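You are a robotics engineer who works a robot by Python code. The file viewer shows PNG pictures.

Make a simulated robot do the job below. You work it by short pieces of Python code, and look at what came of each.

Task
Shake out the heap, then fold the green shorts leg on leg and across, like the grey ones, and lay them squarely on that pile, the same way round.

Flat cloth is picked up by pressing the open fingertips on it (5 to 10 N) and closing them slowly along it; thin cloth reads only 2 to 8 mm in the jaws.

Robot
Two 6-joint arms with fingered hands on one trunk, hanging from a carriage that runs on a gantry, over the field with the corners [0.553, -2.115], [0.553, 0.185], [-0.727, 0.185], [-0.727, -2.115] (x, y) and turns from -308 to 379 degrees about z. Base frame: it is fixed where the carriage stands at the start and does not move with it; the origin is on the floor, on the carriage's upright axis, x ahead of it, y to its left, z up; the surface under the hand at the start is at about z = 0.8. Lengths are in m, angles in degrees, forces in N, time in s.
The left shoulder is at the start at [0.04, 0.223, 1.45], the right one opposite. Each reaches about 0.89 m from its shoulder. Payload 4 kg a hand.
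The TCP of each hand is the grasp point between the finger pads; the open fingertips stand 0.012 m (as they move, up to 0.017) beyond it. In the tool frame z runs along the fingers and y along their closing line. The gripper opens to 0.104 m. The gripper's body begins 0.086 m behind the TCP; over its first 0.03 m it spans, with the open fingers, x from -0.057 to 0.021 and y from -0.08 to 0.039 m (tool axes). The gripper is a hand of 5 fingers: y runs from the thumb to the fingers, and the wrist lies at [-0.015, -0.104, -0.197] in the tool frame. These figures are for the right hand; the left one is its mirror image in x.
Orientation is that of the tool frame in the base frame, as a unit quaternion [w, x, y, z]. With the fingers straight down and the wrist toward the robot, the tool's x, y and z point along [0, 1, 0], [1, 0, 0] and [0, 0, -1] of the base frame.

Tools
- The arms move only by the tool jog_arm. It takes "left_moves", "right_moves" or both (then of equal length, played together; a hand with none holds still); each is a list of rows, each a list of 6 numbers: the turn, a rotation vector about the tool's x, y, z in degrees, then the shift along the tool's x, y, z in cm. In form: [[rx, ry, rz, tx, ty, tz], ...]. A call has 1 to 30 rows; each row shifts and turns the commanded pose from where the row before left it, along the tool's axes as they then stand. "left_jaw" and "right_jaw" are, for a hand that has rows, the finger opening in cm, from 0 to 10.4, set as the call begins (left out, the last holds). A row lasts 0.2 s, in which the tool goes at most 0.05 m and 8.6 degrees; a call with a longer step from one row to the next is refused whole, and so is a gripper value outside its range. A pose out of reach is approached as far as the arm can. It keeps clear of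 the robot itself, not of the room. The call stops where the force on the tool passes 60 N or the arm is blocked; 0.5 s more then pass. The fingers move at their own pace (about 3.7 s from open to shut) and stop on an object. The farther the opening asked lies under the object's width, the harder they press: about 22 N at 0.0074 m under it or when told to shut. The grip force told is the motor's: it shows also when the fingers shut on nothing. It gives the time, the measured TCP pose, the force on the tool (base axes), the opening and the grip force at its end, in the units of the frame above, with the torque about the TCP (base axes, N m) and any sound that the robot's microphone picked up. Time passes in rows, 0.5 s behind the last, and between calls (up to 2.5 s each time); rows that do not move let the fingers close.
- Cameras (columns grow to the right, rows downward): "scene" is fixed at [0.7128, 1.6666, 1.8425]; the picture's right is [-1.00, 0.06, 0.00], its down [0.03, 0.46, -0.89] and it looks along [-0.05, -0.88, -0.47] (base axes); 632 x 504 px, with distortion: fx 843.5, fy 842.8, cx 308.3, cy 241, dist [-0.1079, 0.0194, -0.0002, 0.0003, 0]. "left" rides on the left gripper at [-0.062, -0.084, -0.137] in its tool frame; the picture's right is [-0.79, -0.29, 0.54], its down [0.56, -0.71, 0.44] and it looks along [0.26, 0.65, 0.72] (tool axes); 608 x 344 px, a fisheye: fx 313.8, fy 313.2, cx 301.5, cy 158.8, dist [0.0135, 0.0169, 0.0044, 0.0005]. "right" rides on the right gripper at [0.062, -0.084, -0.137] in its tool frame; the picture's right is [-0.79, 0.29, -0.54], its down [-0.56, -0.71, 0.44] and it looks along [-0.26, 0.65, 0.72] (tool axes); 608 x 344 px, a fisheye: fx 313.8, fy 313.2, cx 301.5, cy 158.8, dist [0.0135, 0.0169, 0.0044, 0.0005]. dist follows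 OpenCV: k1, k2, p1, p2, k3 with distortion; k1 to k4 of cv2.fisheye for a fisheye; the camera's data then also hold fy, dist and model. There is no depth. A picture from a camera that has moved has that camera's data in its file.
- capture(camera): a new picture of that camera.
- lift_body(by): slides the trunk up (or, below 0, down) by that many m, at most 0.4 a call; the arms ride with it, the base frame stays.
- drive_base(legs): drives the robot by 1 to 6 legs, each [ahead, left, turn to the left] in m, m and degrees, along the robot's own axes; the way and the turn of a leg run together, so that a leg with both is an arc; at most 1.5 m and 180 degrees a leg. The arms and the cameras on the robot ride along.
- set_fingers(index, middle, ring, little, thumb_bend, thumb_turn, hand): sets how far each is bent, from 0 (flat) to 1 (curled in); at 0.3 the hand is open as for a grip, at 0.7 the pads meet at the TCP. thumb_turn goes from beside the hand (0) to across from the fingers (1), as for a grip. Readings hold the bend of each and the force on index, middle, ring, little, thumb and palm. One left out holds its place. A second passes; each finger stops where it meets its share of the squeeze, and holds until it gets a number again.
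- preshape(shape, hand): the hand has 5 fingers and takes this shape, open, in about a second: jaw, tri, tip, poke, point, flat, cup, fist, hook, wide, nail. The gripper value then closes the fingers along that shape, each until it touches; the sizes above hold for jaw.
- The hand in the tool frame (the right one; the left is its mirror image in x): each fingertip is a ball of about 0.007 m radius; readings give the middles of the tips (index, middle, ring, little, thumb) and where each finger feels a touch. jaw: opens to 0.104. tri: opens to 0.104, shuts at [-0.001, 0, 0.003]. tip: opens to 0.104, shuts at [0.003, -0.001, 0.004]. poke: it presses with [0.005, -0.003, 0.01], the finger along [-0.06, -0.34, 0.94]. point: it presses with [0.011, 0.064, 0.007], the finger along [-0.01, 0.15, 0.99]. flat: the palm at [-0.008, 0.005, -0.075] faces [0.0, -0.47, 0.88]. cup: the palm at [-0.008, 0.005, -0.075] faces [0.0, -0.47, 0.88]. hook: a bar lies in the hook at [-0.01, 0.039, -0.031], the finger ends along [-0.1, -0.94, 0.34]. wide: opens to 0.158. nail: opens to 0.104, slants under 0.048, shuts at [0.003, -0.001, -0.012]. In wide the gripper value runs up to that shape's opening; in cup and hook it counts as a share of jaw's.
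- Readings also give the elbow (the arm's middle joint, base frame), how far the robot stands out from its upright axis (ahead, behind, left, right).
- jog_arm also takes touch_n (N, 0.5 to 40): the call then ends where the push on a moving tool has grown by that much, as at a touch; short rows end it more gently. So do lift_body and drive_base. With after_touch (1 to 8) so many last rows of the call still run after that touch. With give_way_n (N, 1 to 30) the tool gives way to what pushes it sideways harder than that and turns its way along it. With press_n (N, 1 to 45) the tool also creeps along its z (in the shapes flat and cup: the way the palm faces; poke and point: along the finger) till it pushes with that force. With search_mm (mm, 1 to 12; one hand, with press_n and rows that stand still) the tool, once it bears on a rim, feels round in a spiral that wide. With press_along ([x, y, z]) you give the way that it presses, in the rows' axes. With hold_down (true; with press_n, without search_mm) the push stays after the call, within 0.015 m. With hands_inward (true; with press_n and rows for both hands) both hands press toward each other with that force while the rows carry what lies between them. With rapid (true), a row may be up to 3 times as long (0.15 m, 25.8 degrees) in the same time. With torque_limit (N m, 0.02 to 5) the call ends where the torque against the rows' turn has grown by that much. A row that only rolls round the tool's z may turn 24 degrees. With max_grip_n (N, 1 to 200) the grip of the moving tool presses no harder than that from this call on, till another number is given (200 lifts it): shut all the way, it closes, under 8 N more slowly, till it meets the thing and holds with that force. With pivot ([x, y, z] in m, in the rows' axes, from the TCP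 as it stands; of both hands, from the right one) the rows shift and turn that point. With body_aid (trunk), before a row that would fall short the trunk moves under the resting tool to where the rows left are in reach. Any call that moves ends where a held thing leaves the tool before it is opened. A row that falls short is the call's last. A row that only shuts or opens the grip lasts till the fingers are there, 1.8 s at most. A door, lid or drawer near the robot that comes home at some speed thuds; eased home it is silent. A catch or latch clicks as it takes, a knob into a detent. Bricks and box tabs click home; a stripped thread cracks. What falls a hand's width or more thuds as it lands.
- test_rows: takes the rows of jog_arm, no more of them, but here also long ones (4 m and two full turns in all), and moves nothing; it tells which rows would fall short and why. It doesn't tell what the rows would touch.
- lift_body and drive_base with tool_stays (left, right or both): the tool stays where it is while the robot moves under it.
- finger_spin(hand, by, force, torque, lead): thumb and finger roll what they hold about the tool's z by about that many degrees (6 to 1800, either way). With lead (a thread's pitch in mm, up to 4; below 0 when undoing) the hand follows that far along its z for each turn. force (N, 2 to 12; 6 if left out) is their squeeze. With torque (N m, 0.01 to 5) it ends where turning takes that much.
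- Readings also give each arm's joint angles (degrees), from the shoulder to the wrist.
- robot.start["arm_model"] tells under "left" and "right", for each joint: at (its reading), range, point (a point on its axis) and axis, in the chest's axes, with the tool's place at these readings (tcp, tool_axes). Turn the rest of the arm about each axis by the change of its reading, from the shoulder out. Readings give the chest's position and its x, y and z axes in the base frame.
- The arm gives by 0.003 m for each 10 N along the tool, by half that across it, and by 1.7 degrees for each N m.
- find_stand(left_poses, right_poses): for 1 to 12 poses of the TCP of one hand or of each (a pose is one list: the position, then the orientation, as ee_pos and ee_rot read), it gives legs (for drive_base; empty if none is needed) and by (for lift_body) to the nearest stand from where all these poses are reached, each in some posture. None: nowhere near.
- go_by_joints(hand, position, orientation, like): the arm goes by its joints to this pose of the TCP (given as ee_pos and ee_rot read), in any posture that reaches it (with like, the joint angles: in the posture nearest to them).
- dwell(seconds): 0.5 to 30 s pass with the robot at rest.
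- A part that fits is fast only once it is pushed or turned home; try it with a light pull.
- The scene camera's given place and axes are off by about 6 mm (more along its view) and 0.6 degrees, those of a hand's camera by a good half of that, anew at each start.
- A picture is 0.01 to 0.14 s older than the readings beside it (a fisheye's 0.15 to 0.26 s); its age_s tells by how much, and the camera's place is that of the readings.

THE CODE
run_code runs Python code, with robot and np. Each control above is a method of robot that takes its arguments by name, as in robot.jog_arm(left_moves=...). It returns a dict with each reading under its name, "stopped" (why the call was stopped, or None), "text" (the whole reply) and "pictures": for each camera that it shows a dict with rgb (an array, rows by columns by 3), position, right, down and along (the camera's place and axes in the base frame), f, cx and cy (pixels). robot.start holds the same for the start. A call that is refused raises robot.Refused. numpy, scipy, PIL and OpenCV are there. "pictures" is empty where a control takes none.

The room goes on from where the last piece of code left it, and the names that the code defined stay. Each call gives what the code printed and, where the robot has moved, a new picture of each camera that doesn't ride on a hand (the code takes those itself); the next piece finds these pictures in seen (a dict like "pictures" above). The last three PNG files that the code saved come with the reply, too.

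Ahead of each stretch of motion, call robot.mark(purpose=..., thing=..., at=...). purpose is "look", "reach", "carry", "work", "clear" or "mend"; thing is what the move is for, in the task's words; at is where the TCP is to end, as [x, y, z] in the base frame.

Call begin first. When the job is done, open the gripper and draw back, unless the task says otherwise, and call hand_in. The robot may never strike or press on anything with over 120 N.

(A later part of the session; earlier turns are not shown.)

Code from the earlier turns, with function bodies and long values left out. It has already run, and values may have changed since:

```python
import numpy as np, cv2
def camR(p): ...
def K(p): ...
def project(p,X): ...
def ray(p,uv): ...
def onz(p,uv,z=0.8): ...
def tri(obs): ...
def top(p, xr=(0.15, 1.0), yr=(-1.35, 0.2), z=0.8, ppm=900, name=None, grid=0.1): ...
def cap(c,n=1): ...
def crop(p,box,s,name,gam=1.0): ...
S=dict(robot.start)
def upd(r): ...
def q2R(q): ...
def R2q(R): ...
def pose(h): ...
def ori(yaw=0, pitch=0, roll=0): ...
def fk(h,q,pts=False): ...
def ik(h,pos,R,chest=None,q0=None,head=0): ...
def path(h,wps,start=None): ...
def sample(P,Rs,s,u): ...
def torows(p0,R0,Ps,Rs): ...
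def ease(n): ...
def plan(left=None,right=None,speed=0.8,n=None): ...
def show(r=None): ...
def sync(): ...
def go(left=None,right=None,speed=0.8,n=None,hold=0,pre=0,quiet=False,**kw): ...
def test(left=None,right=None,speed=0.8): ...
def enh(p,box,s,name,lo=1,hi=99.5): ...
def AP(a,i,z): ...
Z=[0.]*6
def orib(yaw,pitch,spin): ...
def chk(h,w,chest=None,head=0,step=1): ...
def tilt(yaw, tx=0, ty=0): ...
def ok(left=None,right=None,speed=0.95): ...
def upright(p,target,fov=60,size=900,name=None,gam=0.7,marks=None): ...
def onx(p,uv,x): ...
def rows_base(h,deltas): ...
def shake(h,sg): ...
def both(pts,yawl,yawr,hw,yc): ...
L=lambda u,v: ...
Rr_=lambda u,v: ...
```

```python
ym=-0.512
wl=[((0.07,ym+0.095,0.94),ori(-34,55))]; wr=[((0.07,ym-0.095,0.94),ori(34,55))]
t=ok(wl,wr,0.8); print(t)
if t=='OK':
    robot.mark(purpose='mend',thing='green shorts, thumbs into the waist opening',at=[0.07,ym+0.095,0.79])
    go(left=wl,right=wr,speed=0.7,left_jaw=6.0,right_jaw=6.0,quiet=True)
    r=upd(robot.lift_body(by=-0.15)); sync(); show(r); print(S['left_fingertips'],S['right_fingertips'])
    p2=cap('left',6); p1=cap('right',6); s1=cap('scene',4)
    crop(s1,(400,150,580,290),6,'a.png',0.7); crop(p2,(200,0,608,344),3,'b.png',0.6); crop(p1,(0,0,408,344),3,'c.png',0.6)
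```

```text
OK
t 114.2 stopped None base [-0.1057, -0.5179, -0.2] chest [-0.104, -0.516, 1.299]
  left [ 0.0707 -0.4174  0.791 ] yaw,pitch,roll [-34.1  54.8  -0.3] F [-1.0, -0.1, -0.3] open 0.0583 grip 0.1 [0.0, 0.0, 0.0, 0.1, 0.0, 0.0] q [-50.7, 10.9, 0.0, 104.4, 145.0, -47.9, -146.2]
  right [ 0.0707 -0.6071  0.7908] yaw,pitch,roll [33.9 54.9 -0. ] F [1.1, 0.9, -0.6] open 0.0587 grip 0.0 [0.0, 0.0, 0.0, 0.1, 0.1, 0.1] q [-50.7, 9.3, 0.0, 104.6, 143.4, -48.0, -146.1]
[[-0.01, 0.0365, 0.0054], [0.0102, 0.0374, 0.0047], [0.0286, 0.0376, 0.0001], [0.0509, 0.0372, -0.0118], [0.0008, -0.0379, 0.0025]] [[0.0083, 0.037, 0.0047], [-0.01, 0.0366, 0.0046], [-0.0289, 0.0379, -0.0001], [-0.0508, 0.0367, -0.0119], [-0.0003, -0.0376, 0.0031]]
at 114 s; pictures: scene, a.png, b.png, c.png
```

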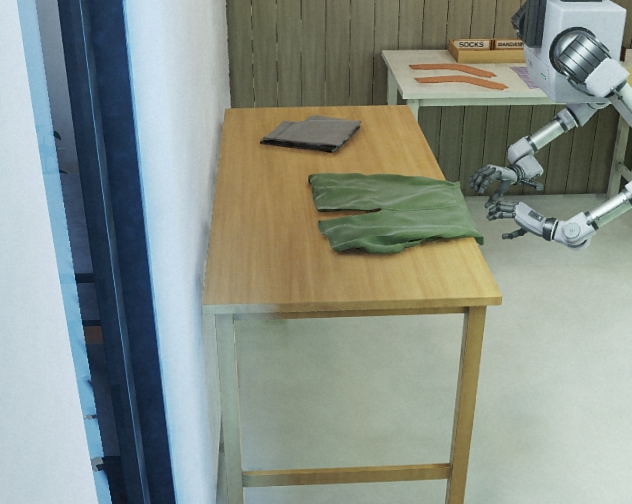

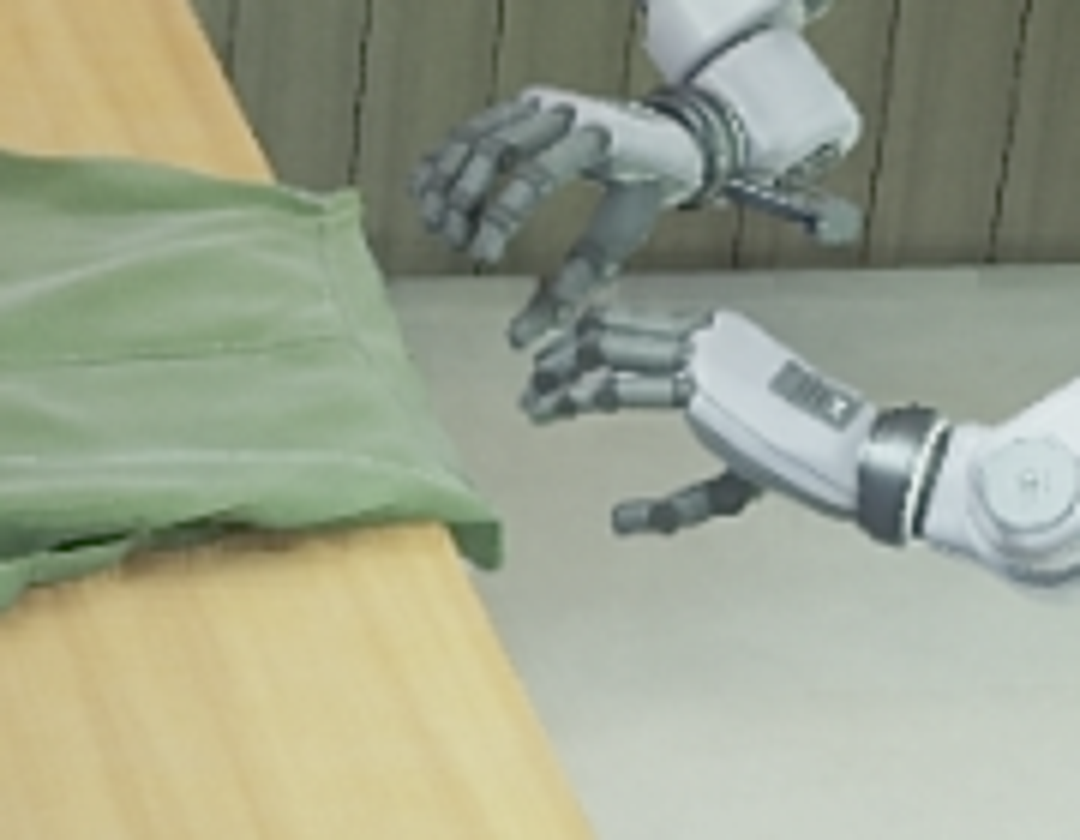

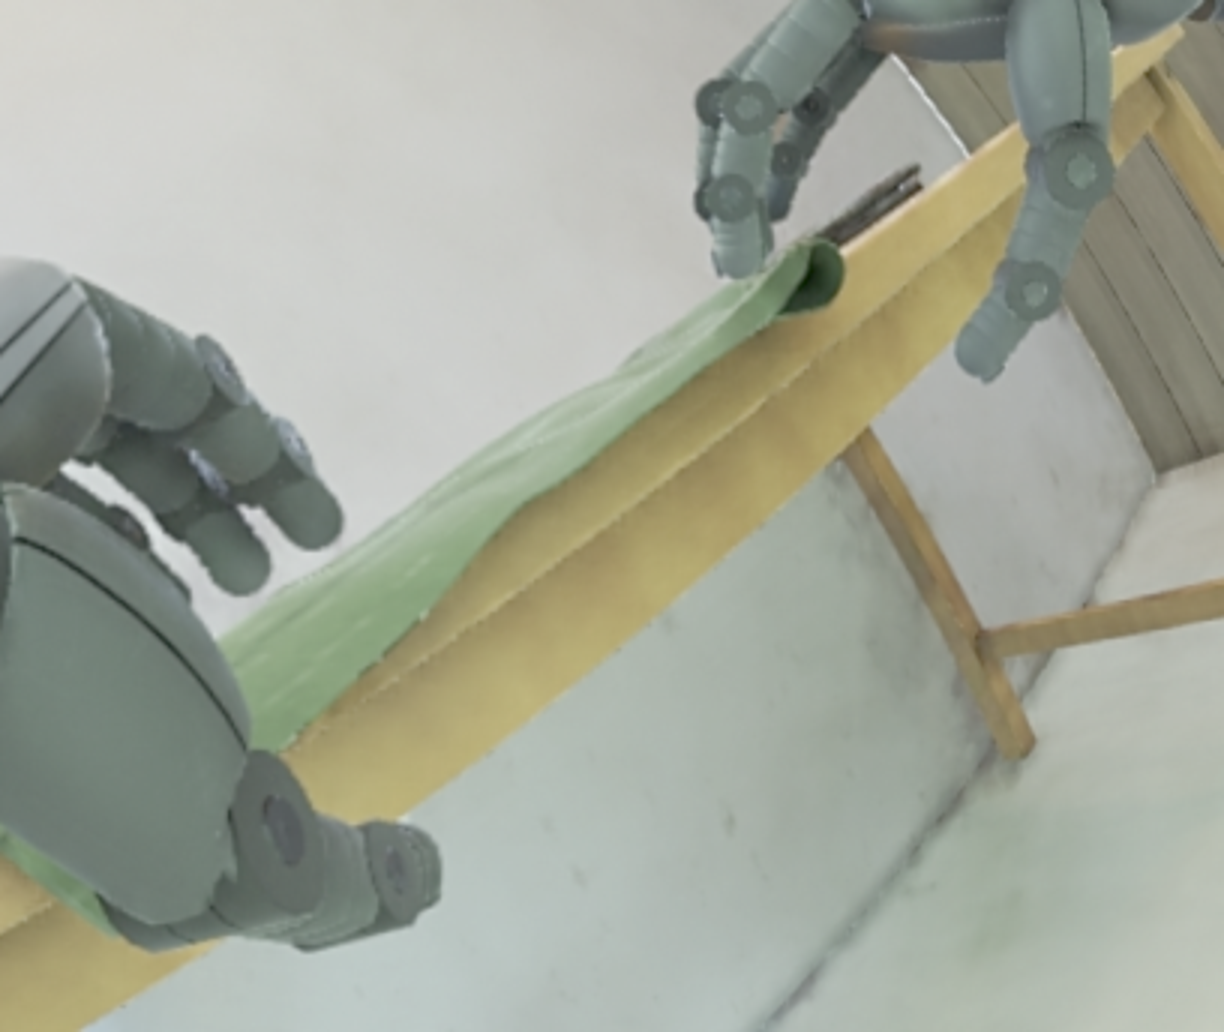

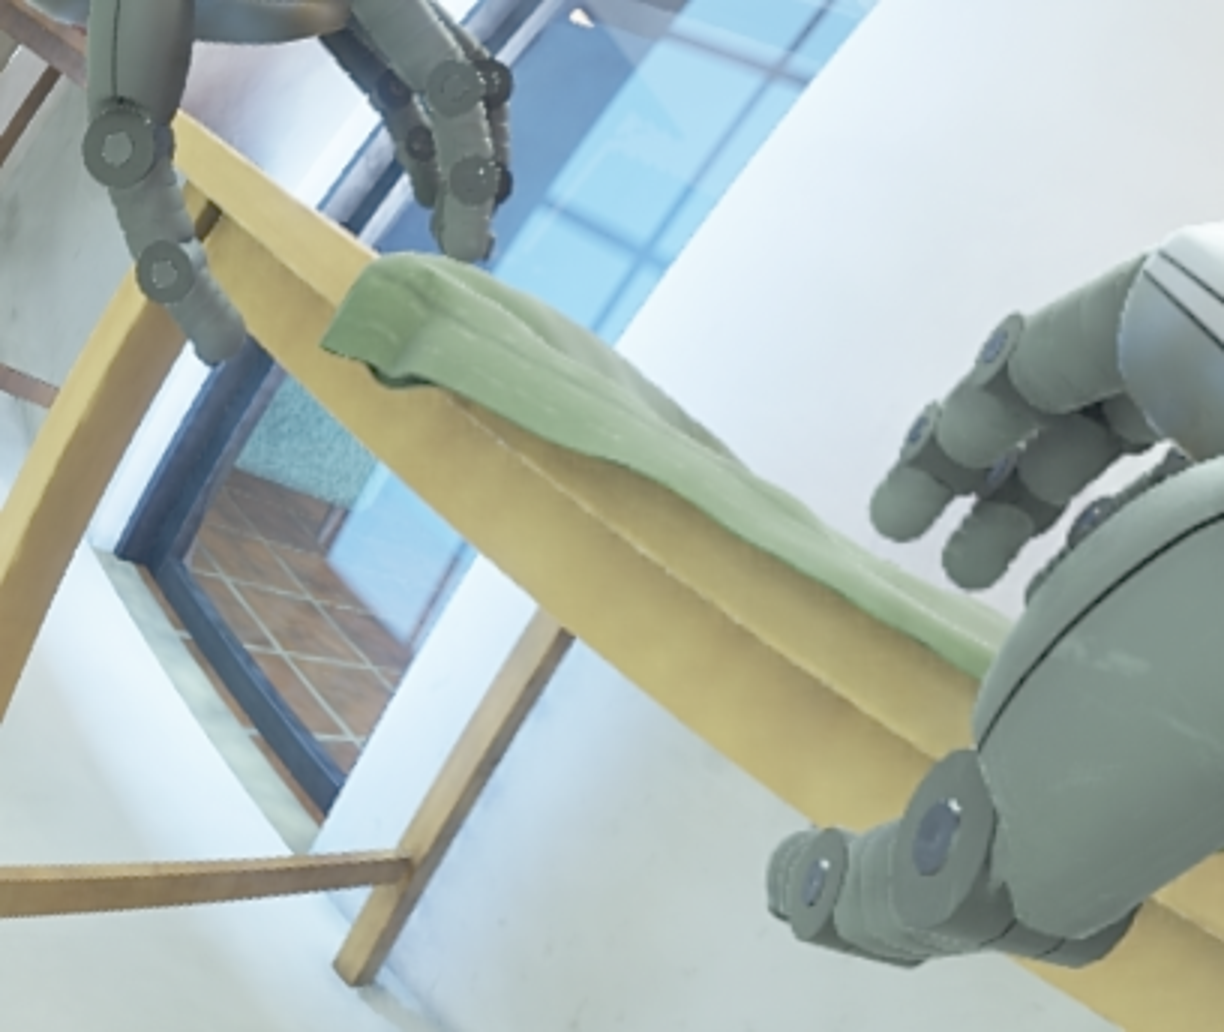

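```python
def poly(pts,n=300):
    pts=np.array(pts,float); s=np.r_[0,np.cumsum(np.linalg.norm(np.diff(pts,axis=0),axis=1))]; u=np.linspace(0,s[-1],n)
    return np.c_[np.interp(u,s,pts[:,0]),np.interp(u,s,pts[:,1])]
eL=np.array([(290,742),(380,660),(425,615),(470,563),(520,507),(580,468),(640,415),(710,360),(775,317)])/3+[200,0]
eR=np.array([(440,385),(500,415),(560,447),(620,462),(700,512),(800,565),(900,625),(980,680)])/3
rl=ray(p2,poly(eL)); ol=np.array(p2['position']); orr=np.array(p1['position'])
# use the cloth's y from each ray at x=0.14, and report z for x=0.135 and 0.145
for nm,p,e in(('L',p2,eL),('R',p1,eR)):
    print(nm); print(np.round(np.c_[onx(p,e,0.135)[:,1:],onx(p,e,0.148)[:,1:]],3))
print('top edge',np.round(onz(p2,np.array([(850,250),(1000,135)])/3+[200,0],0.802),3),np.round(onz(p1,np.array([(250,170),(370,250)])/3,0.802),3))
for x in(0.16,0.165,0.17):
    print(x,'low edge',np.round(onx(p2,np.array([(360,700),(600,530),(800,372)])/3+[200,0],x),3)[:,1:].tolist(),np.round(onx(p1,np.array([(480,420),(700,595),(930,755)])/3,x),3)[:,1:].tolist())
    print(x,'top edge',np.round(onx(p2,np.array([(850,250),(1000,135)])/3+[200,0],x),3)[:,1:].tolist(),np.round(onx(p1,np.array([(250,170),(370,250)])/3,x),3)[:,1:].tolist())
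# older view from above gives the band edge's x
```

```text
L
[[-0.416  0.774 -0.418  0.773]
 [-0.447  0.779 -0.451  0.778]
 [-0.464  0.782 -0.469  0.781]
 [-0.483  0.786 -0.489  0.785]
 [-0.505  0.791 -0.513  0.79 ]
 [-0.529  0.79  -0.538  0.79 ]
 [-0.559  0.793 -0.569  0.792]
 [-0.596  0.794 -0.609  0.793]
 [-0.635  0.792 -0.65   0.792]]
R
[[-0.411  0.775 -0.398  0.773]
 [-0.441  0.779 -0.43   0.778]
 [-0.469  0.783 -0.459  0.782]
 [-0.491  0.79  -0.482  0.789]
 [-0.522  0.792 -0.515  0.791]
 [-0.556  0.795 -0.551  0.795]
 [-0.587  0.797 -0.584  0.797]
 [-0.612  0.796 -0.61   0.796]]
top edge [[-0.155 -0.297  0.802]
 [-0.161 -0.24   0.802]] [[-0.153 -0.749  0.802]
 [-0.229 -0.823  0.802]]
0.16 low edge [[-0.443, 0.77], [-0.539, 0.769], [-0.657, 0.769]] [[-0.413, 0.771], [-0.524, 0.77], [-0.608, 0.771]]
0.16 top edge [[-0.73, 0.795], [-0.925, 0.796]] [[-0.168, 0.793], [-0.301, 0.797]]
0.165 low edge [[-0.445, 0.77], [-0.542, 0.768], [-0.663, 0.768]] [[-0.408, 0.771], [-0.522, 0.77], [-0.608, 0.77]]
0.165 top edge [[-0.737, 0.795], [-0.936, 0.795]] [[-0.158, 0.793], [-0.294, 0.797]]
0.17 low edge [[-0.446, 0.769], [-0.545, 0.768], [-0.668, 0.767]] [[-0.404, 0.77], [-0.52, 0.769], [-0.607, 0.77]]
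0.17 top edge [[-0.744, 0.795], [-0.947, 0.795]] [[-0.149, 0.793], [-0.287, 0.797]]
at 114 s; pictures: none, as the robot has not moved
```

```python
TH=np.array([0,-0.0415,0.003])
def T(p,R): return (np.array(p)-R.apply(TH),R)
RL=ori(-34,55); RR=ori(34,55)
wl=[T((0.125,-0.443,0.760),RL),T((0.148,-0.445,0.766),RL),T((0.149,-0.445,0.80),RL),T((0.153,-0.443,0.822),RL),T((0.165,-0.44,0.838),RL)]
wr=[T((0.125,-0.598,0.772),RR),T((0.148,-0.598,0.779),RR),T((0.149,-0.598,0.805),RR),T((0.153,-0.60,0.824),RR),T((0.165,-0.602,0.838),RR)]
t=ok(wl,wr,0.3); print(t)
if t=='OK':
    go(left=wl,right=wr,speed=0.3,left_jaw=6.8,right_jaw=6.8)
    p2=cap('left',4); p1=cap('right',4); s1=cap('scene',3)
    crop(s1,(400,150,580,290),6,'a.png',0.7); crop(p2,(200,0,608,344),3,'b.png',0.6); crop(p1,(0,0,408,344),3,'c.png',0.6)
```

```text
OK
14 rows
t 117.5 stopped None base [-0.1057, -0.5179, -0.2] chest [-0.1042, -0.5159, 1.299]
  left [ 0.1825 -0.4513  0.8742] yaw,pitch,roll [-34.1  55.4   0. ] F [-1.4, -0.3, -0.4] open 0.067 grip 0.0 [0.0, 0.1, 0.0, 0.0, 0.0, 0.0] q [-44.9, -1.5, 0.0, 126.8, 104.3, -36.5, -107.3]
  right [ 0.1825 -0.5895  0.8737] yaw,pitch,roll [33.9 54.9 -0. ] F [0.8, 1.1, -0.8] open 0.0662 grip 0.1 [0.0, 0.0, 0.1, 0.1, 0.0, 0.0] q [-45.0, 1.0, 0.0, 127.0, 106.1, -34.7, -107.3]
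at 118 s; pictures: scene, a.png, b.png, c.png
```

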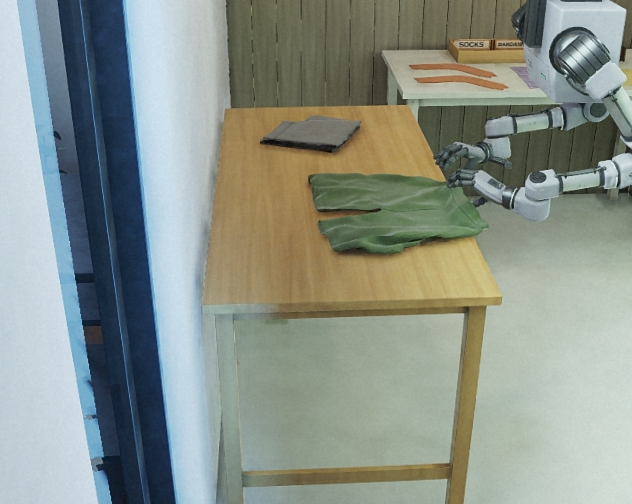

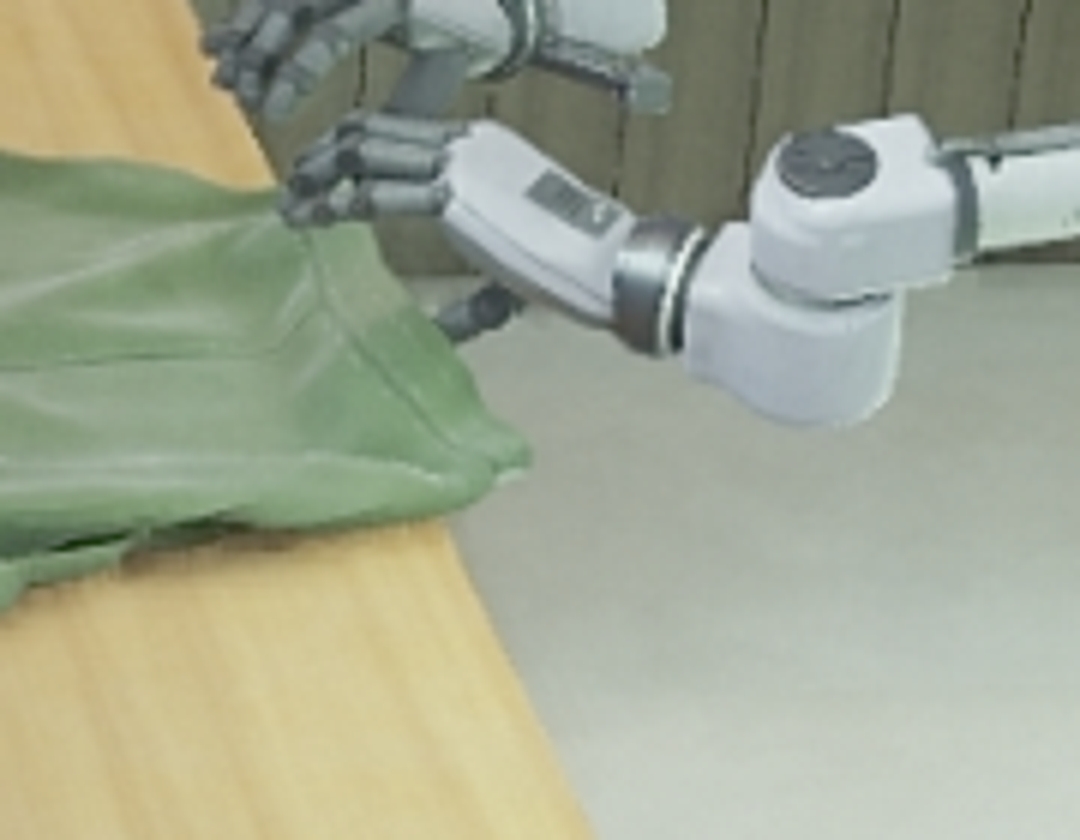

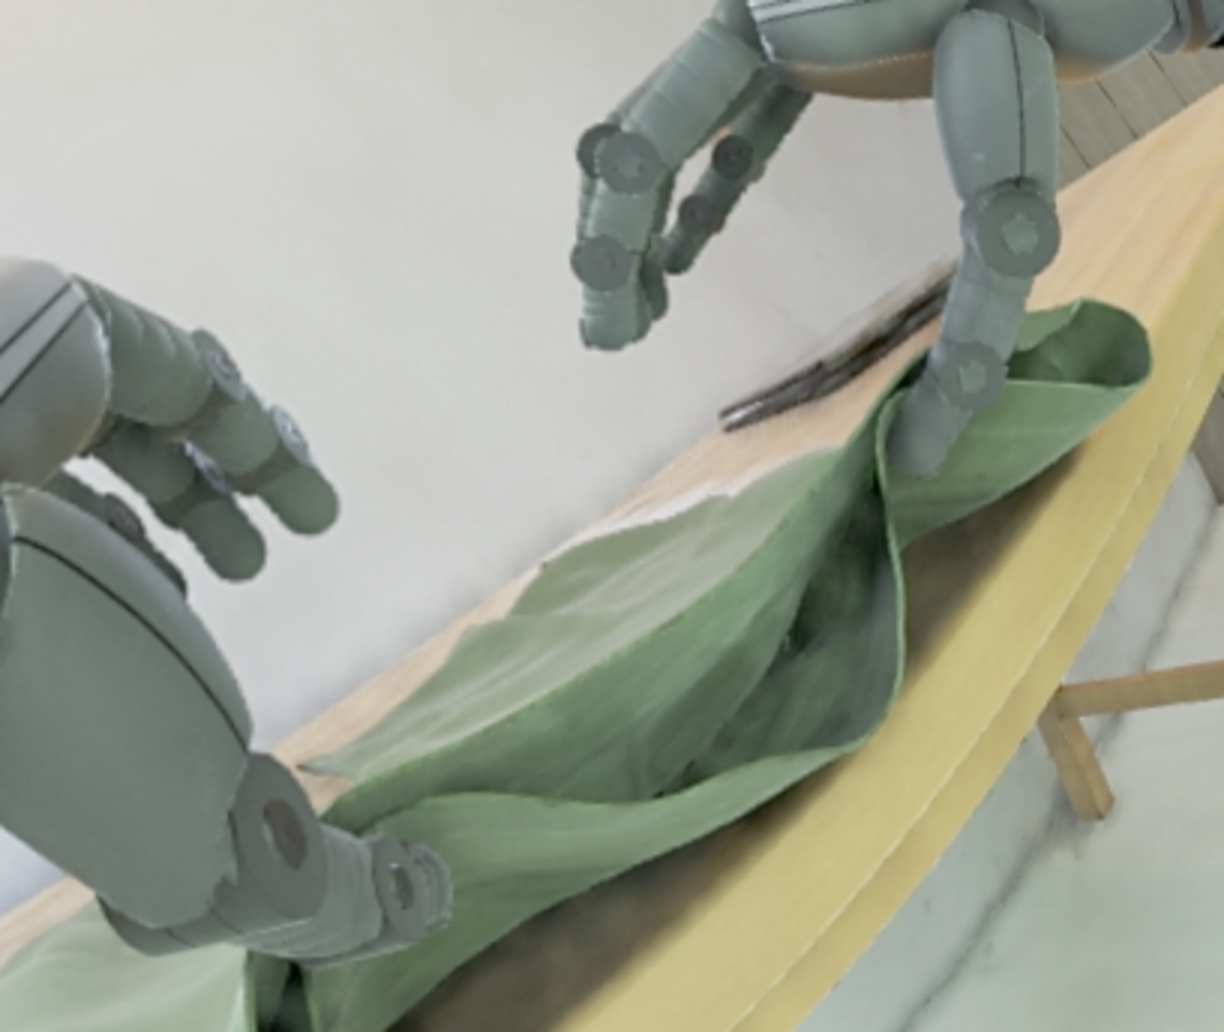

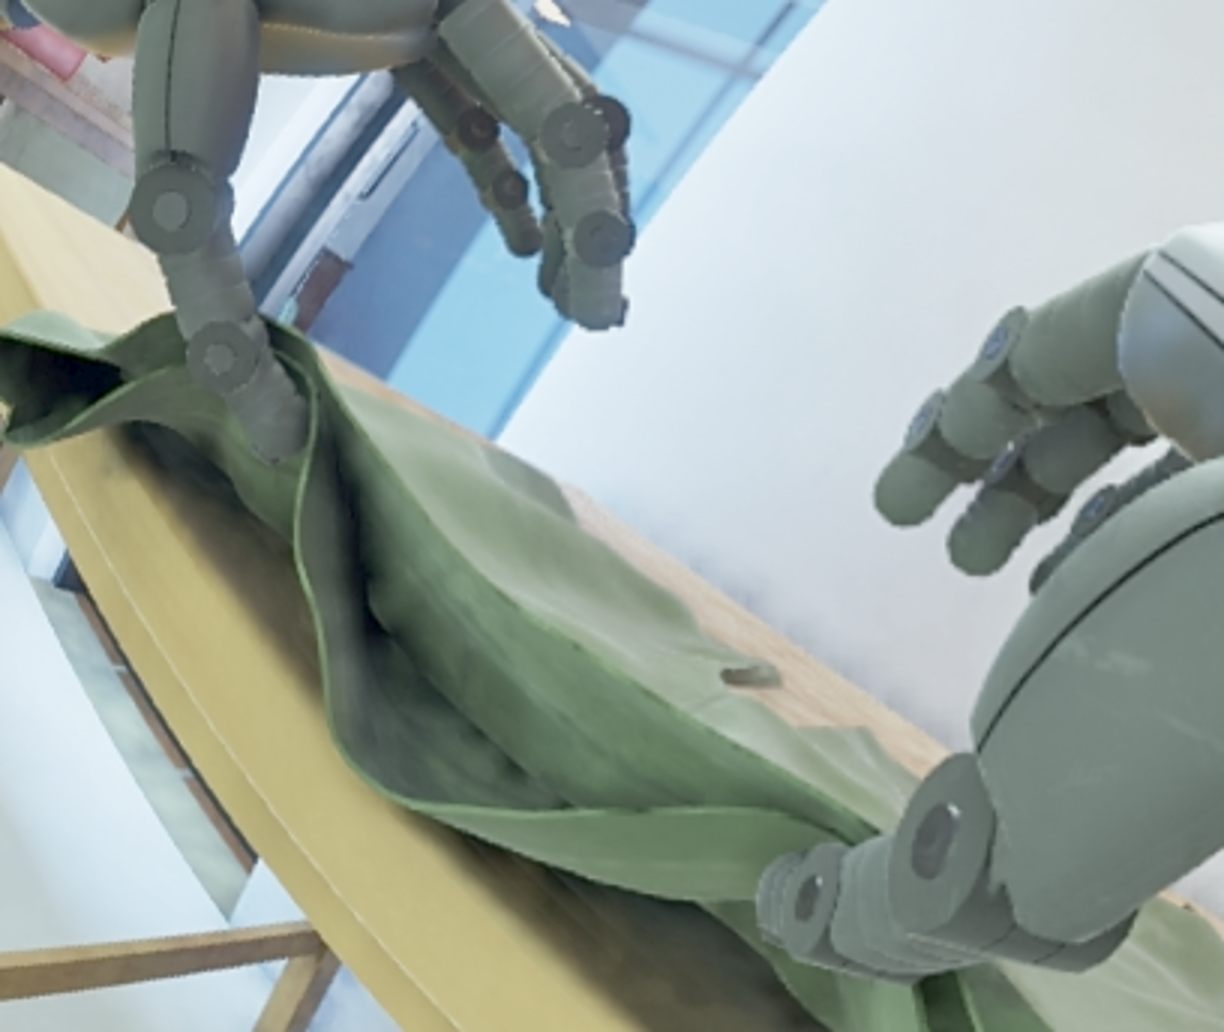

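```python
RL=ori(-30,53); RR=ori(30,53)
wl=[T((0.163,-0.362,0.836),RL)]; wr=[T((0.163,-0.655,0.836),RR)]
t=ok(wl,wr,0.3); print(t)
if t=='OK':
    robot.mark(purpose='mend',thing='green shorts, take the waistband at its corners',at=list(wl[0][0]))
    go(left=wl,right=wr,speed=0.25,left_jaw=5.5,right_jaw=5.5)
    p2=cap('left',4); p1=cap('right',4); s1=cap('scene',3)
    crop(s1,(400,150,580,290),6,'a.png',0.7); crop(p2,(200,0,608,344),3,'b.png',0.6); crop(p1,(0,0,408,344),3,'c.png',0.6)
```

```text
OK
7 rows
t 119.4 stopped None base [-0.1057, -0.5179, -0.2] chest [-0.1041, -0.5161, 1.299]
  left [ 0.1823 -0.3731  0.8716] yaw,pitch,roll [-29.9  53.3   0.1] F [-1.2, -0.6, -0.2] open 0.0565 grip 0.1 [0.0, 0.1, 0.1, 0.0, 0.1, 0.0] q [-45.5, 23.3, 0.0, 123.3, 145.5, -22.1, -131.0]
  right [ 0.1828 -0.6436  0.8709] yaw,pitch,roll [30.3 53.1 -0.1] F [1.1, 1.0, -0.7] open 0.0551 grip 0.1 [0.0, 0.0, 0.0, 0.0, 0.0, 0.0] q [-45.8, 17.1, 0.0, 125.9, 129.7, -23.0, -119.6]
at 120 s; pictures: scene, a.png, b.png, c.png
```

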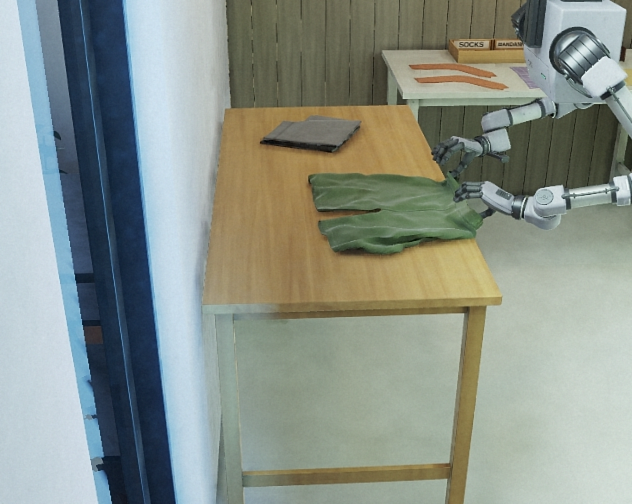

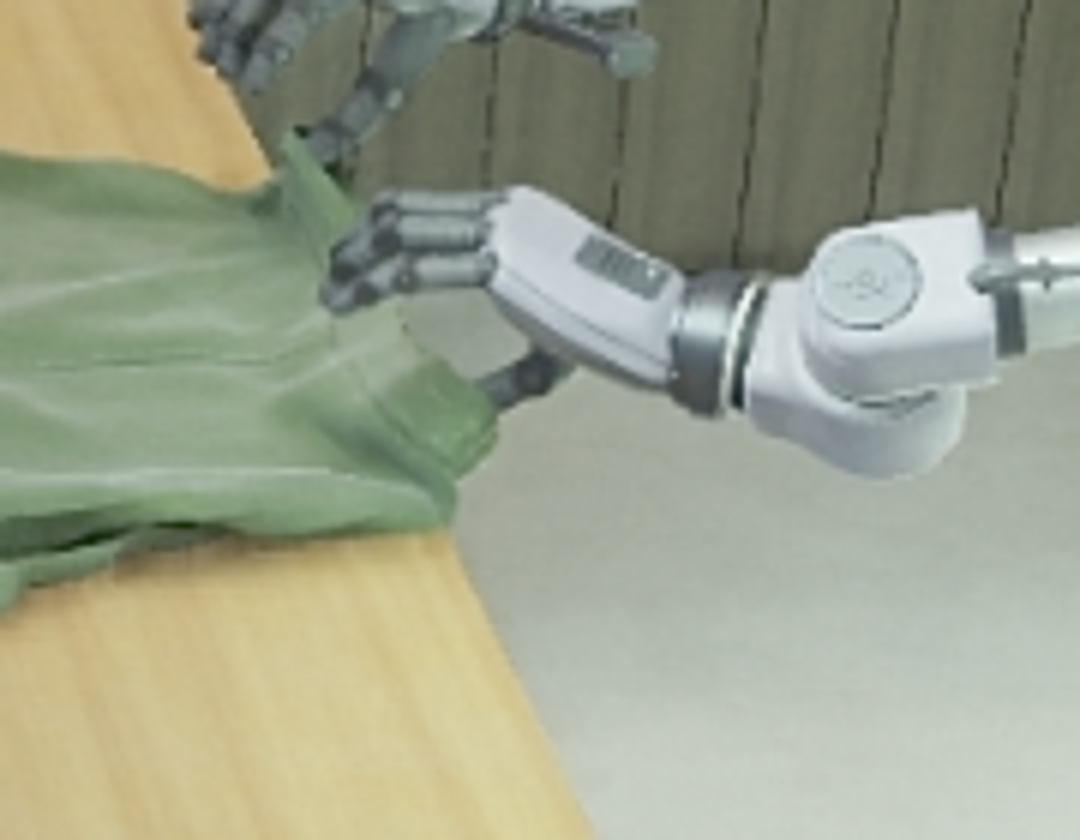

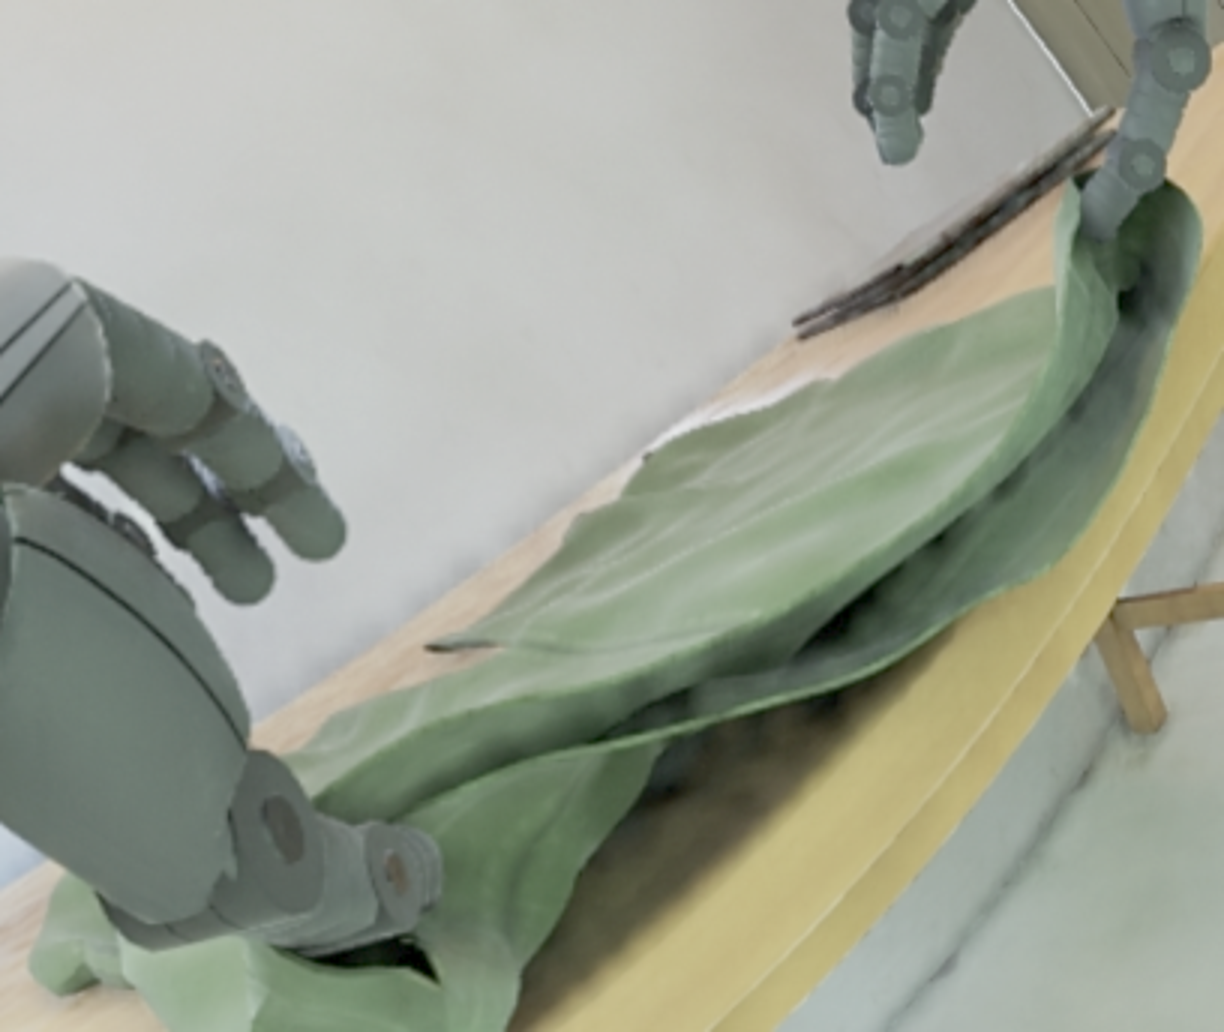

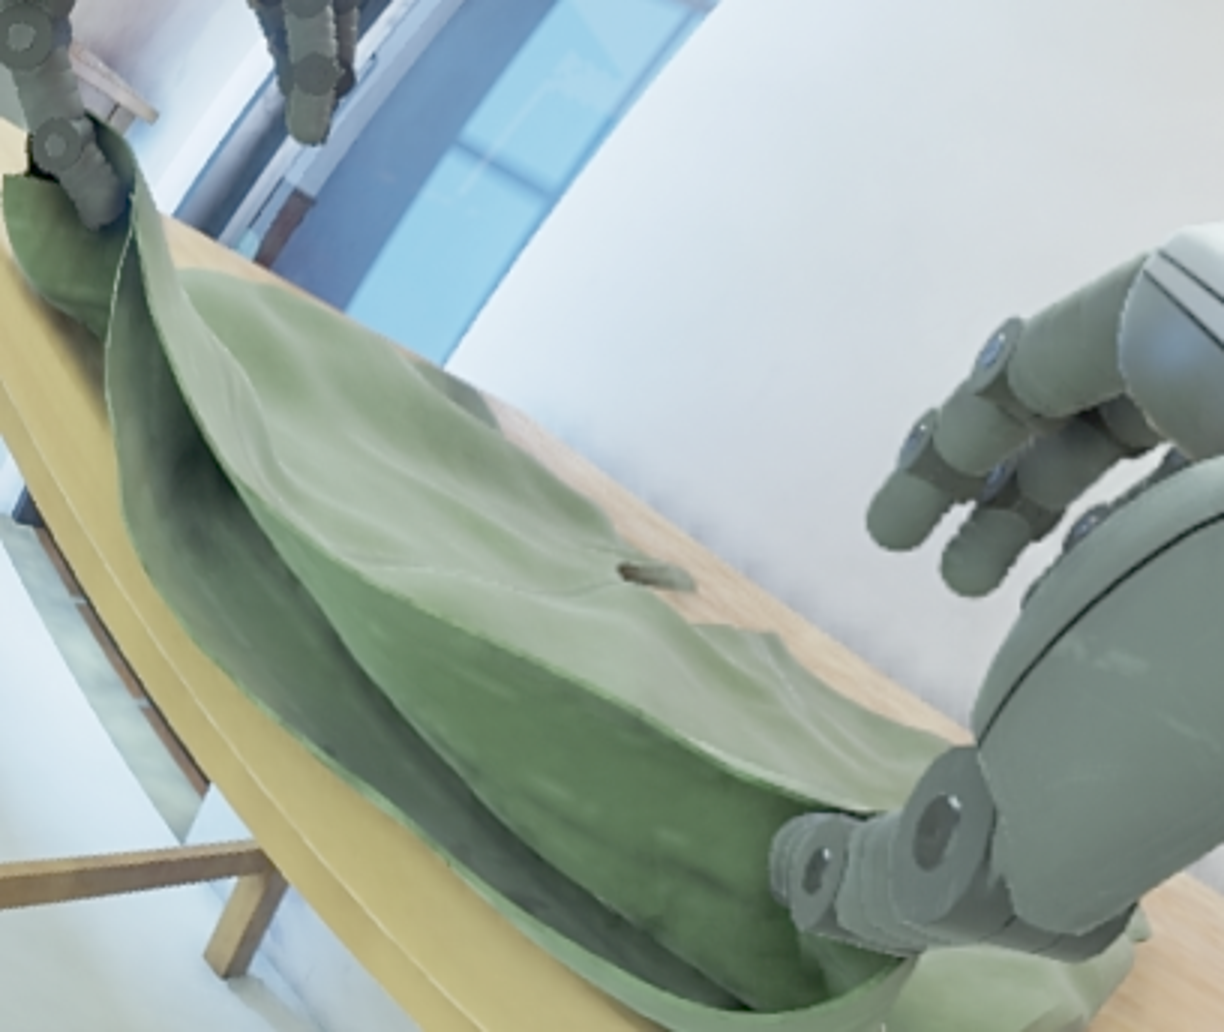

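```python
TH=np.array([0,-0.035,0.003])
def thumb(h):
    p,R=pose(h); return p+R.apply(S[h+'_fingertips'][4])
print(thumb('left'),thumb('right'))
RL=ori(-32,52); RR=ori(30,53)
wl=[T((0.166,-0.346,0.829),RL)]; wr=[T((0.170,-0.682,0.830),RR)]
t=ok(wl,wr,0.3); print(t)
if t=='OK':
    go(left=wl,right=wr,n=4)
    p2=cap('left',4); p1=cap('right',4); s1=cap('scene',3)
    crop(s1,(400,150,580,290),6,'a.png',0.7); crop(p2,(200,0,608,344),3,'b.png',0.6); crop(p1,(0,0,408,344),3,'c.png',0.6)
```

```text
[ 0.16468408 -0.36336025  0.83908113] [ 0.16723214 -0.65309718  0.84132069]
OK
4 rows
t 120.8 stopped None base [-0.1057, -0.5179, -0.2] chest [-0.1041, -0.5158, 1.299]
  left [ 0.1821 -0.3556  0.8589] yaw,pitch,roll [-31.8  52.3   0.4] F [-1.2, -1.0, 0.0] open 0.0544 grip 0.1 [0.0, 0.0, 0.0, 0.1, 0.0, 0.0] q [-44.2, 28.1, 0.0, 119.4, 152.1, -24.2, -134.7]
  right [ 0.1861 -0.6725  0.8594] yaw,pitch,roll [30.3 53.2 -0. ] F [0.9, 1.8, -0.5] open 0.0547 grip 0.0 [0.0, 0.1, 0.1, 0.1, 0.0, 0.0] q [-43.8, 25.9, 0.0, 119.1, 152.2, -24.2, -135.5]
at 121 s; pictures: scene, a.png, b.png, c.png
```

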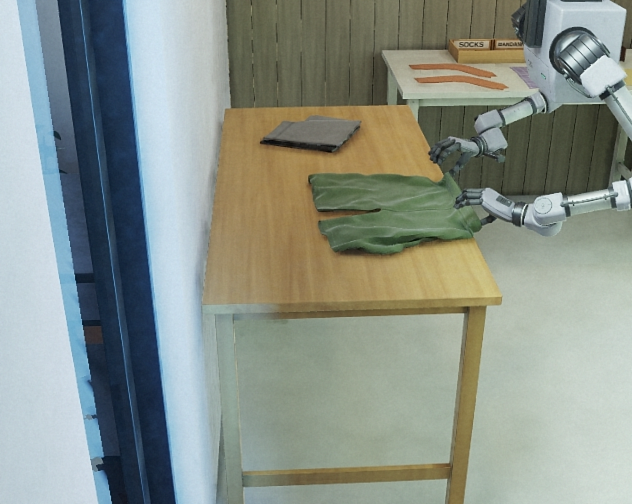

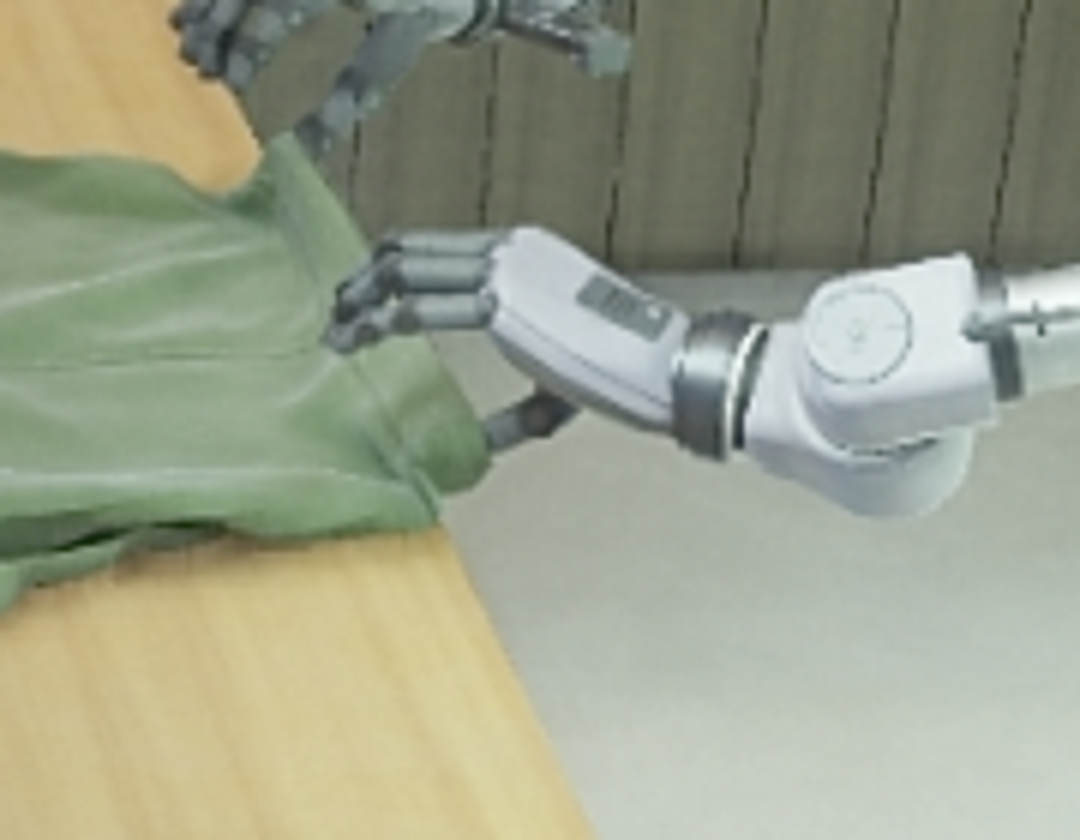

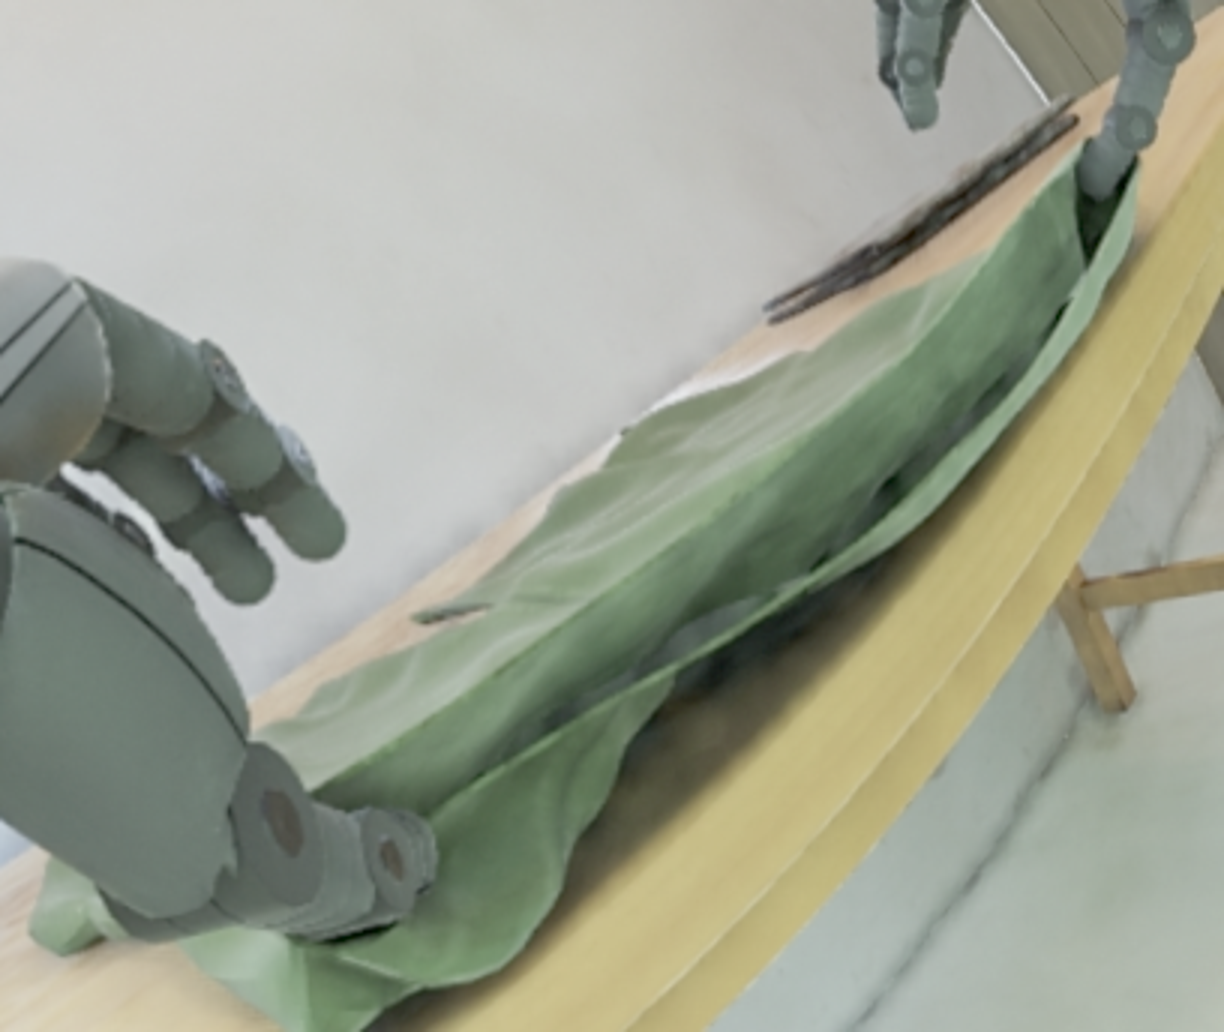

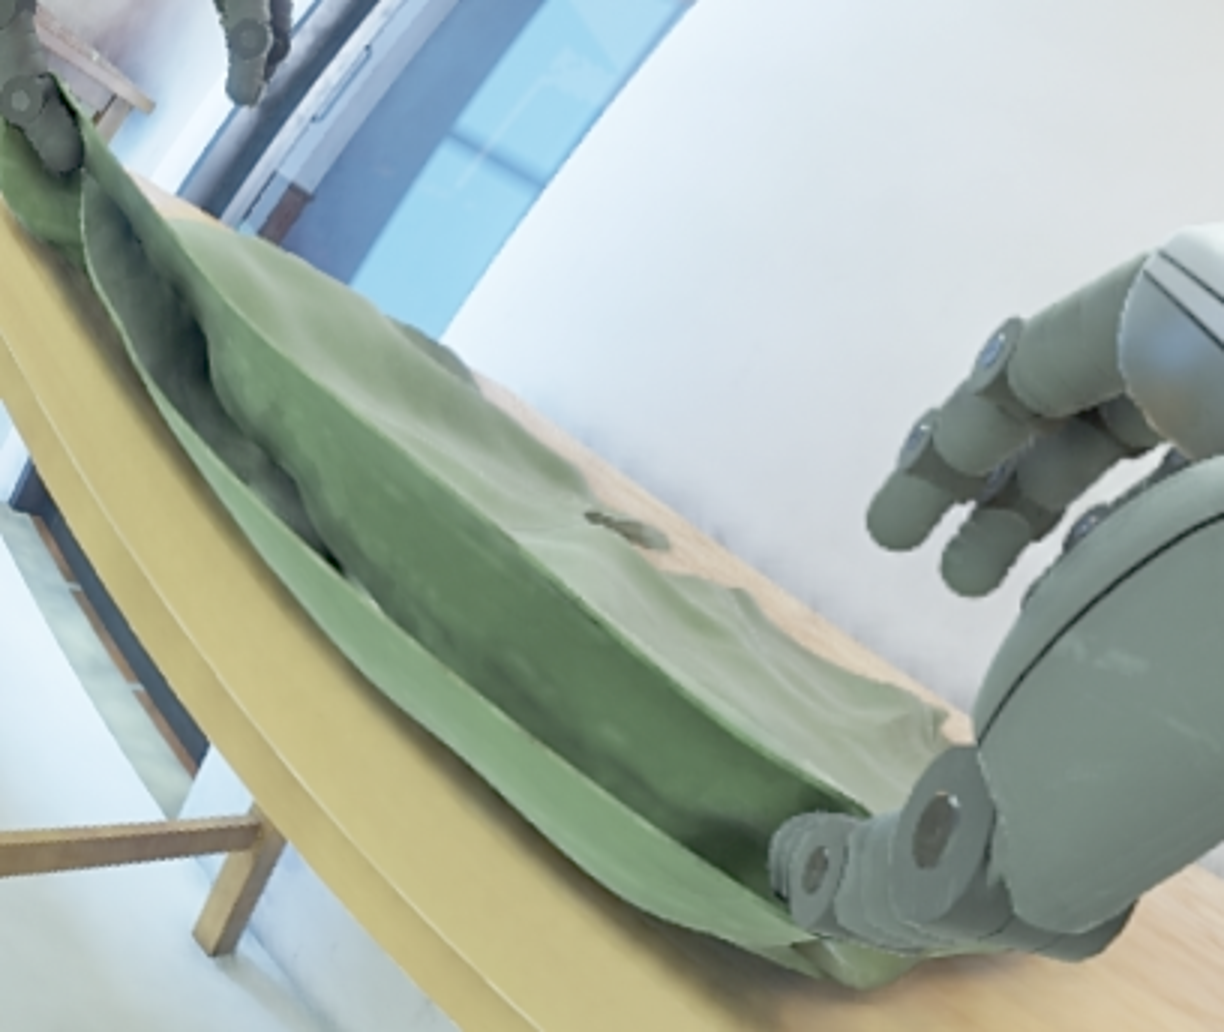

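```python
print(thumb('left'),thumb('right'))
rows=[[0,0,0,0,-0.3,0]]*9+[Z]*2
r=upd(robot.jog_arm(left_moves=rows,right_moves=rows,left_jaw=0,right_jaw=0)); sync(); show(r)
print(thumb('left'),thumb('right'))
p2=cap('left',4); p1=cap('right',4); s1=cap('scene',3)
crop(s1,(400,150,580,290),6,'a.png',0.7); crop(p2,(200,0,608,344),3,'b.png',0.6); crop(p1,(0,0,408,344),3,'c.png',0.6)
```

```text
[ 0.16631652 -0.34510288  0.8294405 ] [ 0.1705627  -0.68195819  0.82979215]
t 123.6 stopped None base [-0.1057, -0.5179, -0.2] chest [-0.1042, -0.516, 1.299]
  left [ 0.1677 -0.3474  0.8375] yaw,pitch,roll [-32.   52.3   0.4] F [-1.4, -0.9, 0.2] open 0.0 grip 22.4 [0.1, 0.0, 0.0, 0.0, 0.1, 0.0] q [-44.6, 27.8, 0.0, 114.0, 156.8, -29.4, -140.3]
  right [ 0.1722 -0.6807  0.8382] yaw,pitch,roll [30.4 53.2 -0.2] F [0.7, 1.2, -0.4] open 0.0 grip 4.0 [0.0, 0.1, 0.0, 0.1, 0.0, 0.0] q [-44.1, 25.8, 0.0, 113.7, 156.9, -29.4, -141.1]
[ 0.16650211 -0.34539771  0.82925646] [ 0.16992785 -0.68160834  0.82677449]
at 124 s; pictures: scene, a.png, b.png, c.png
```

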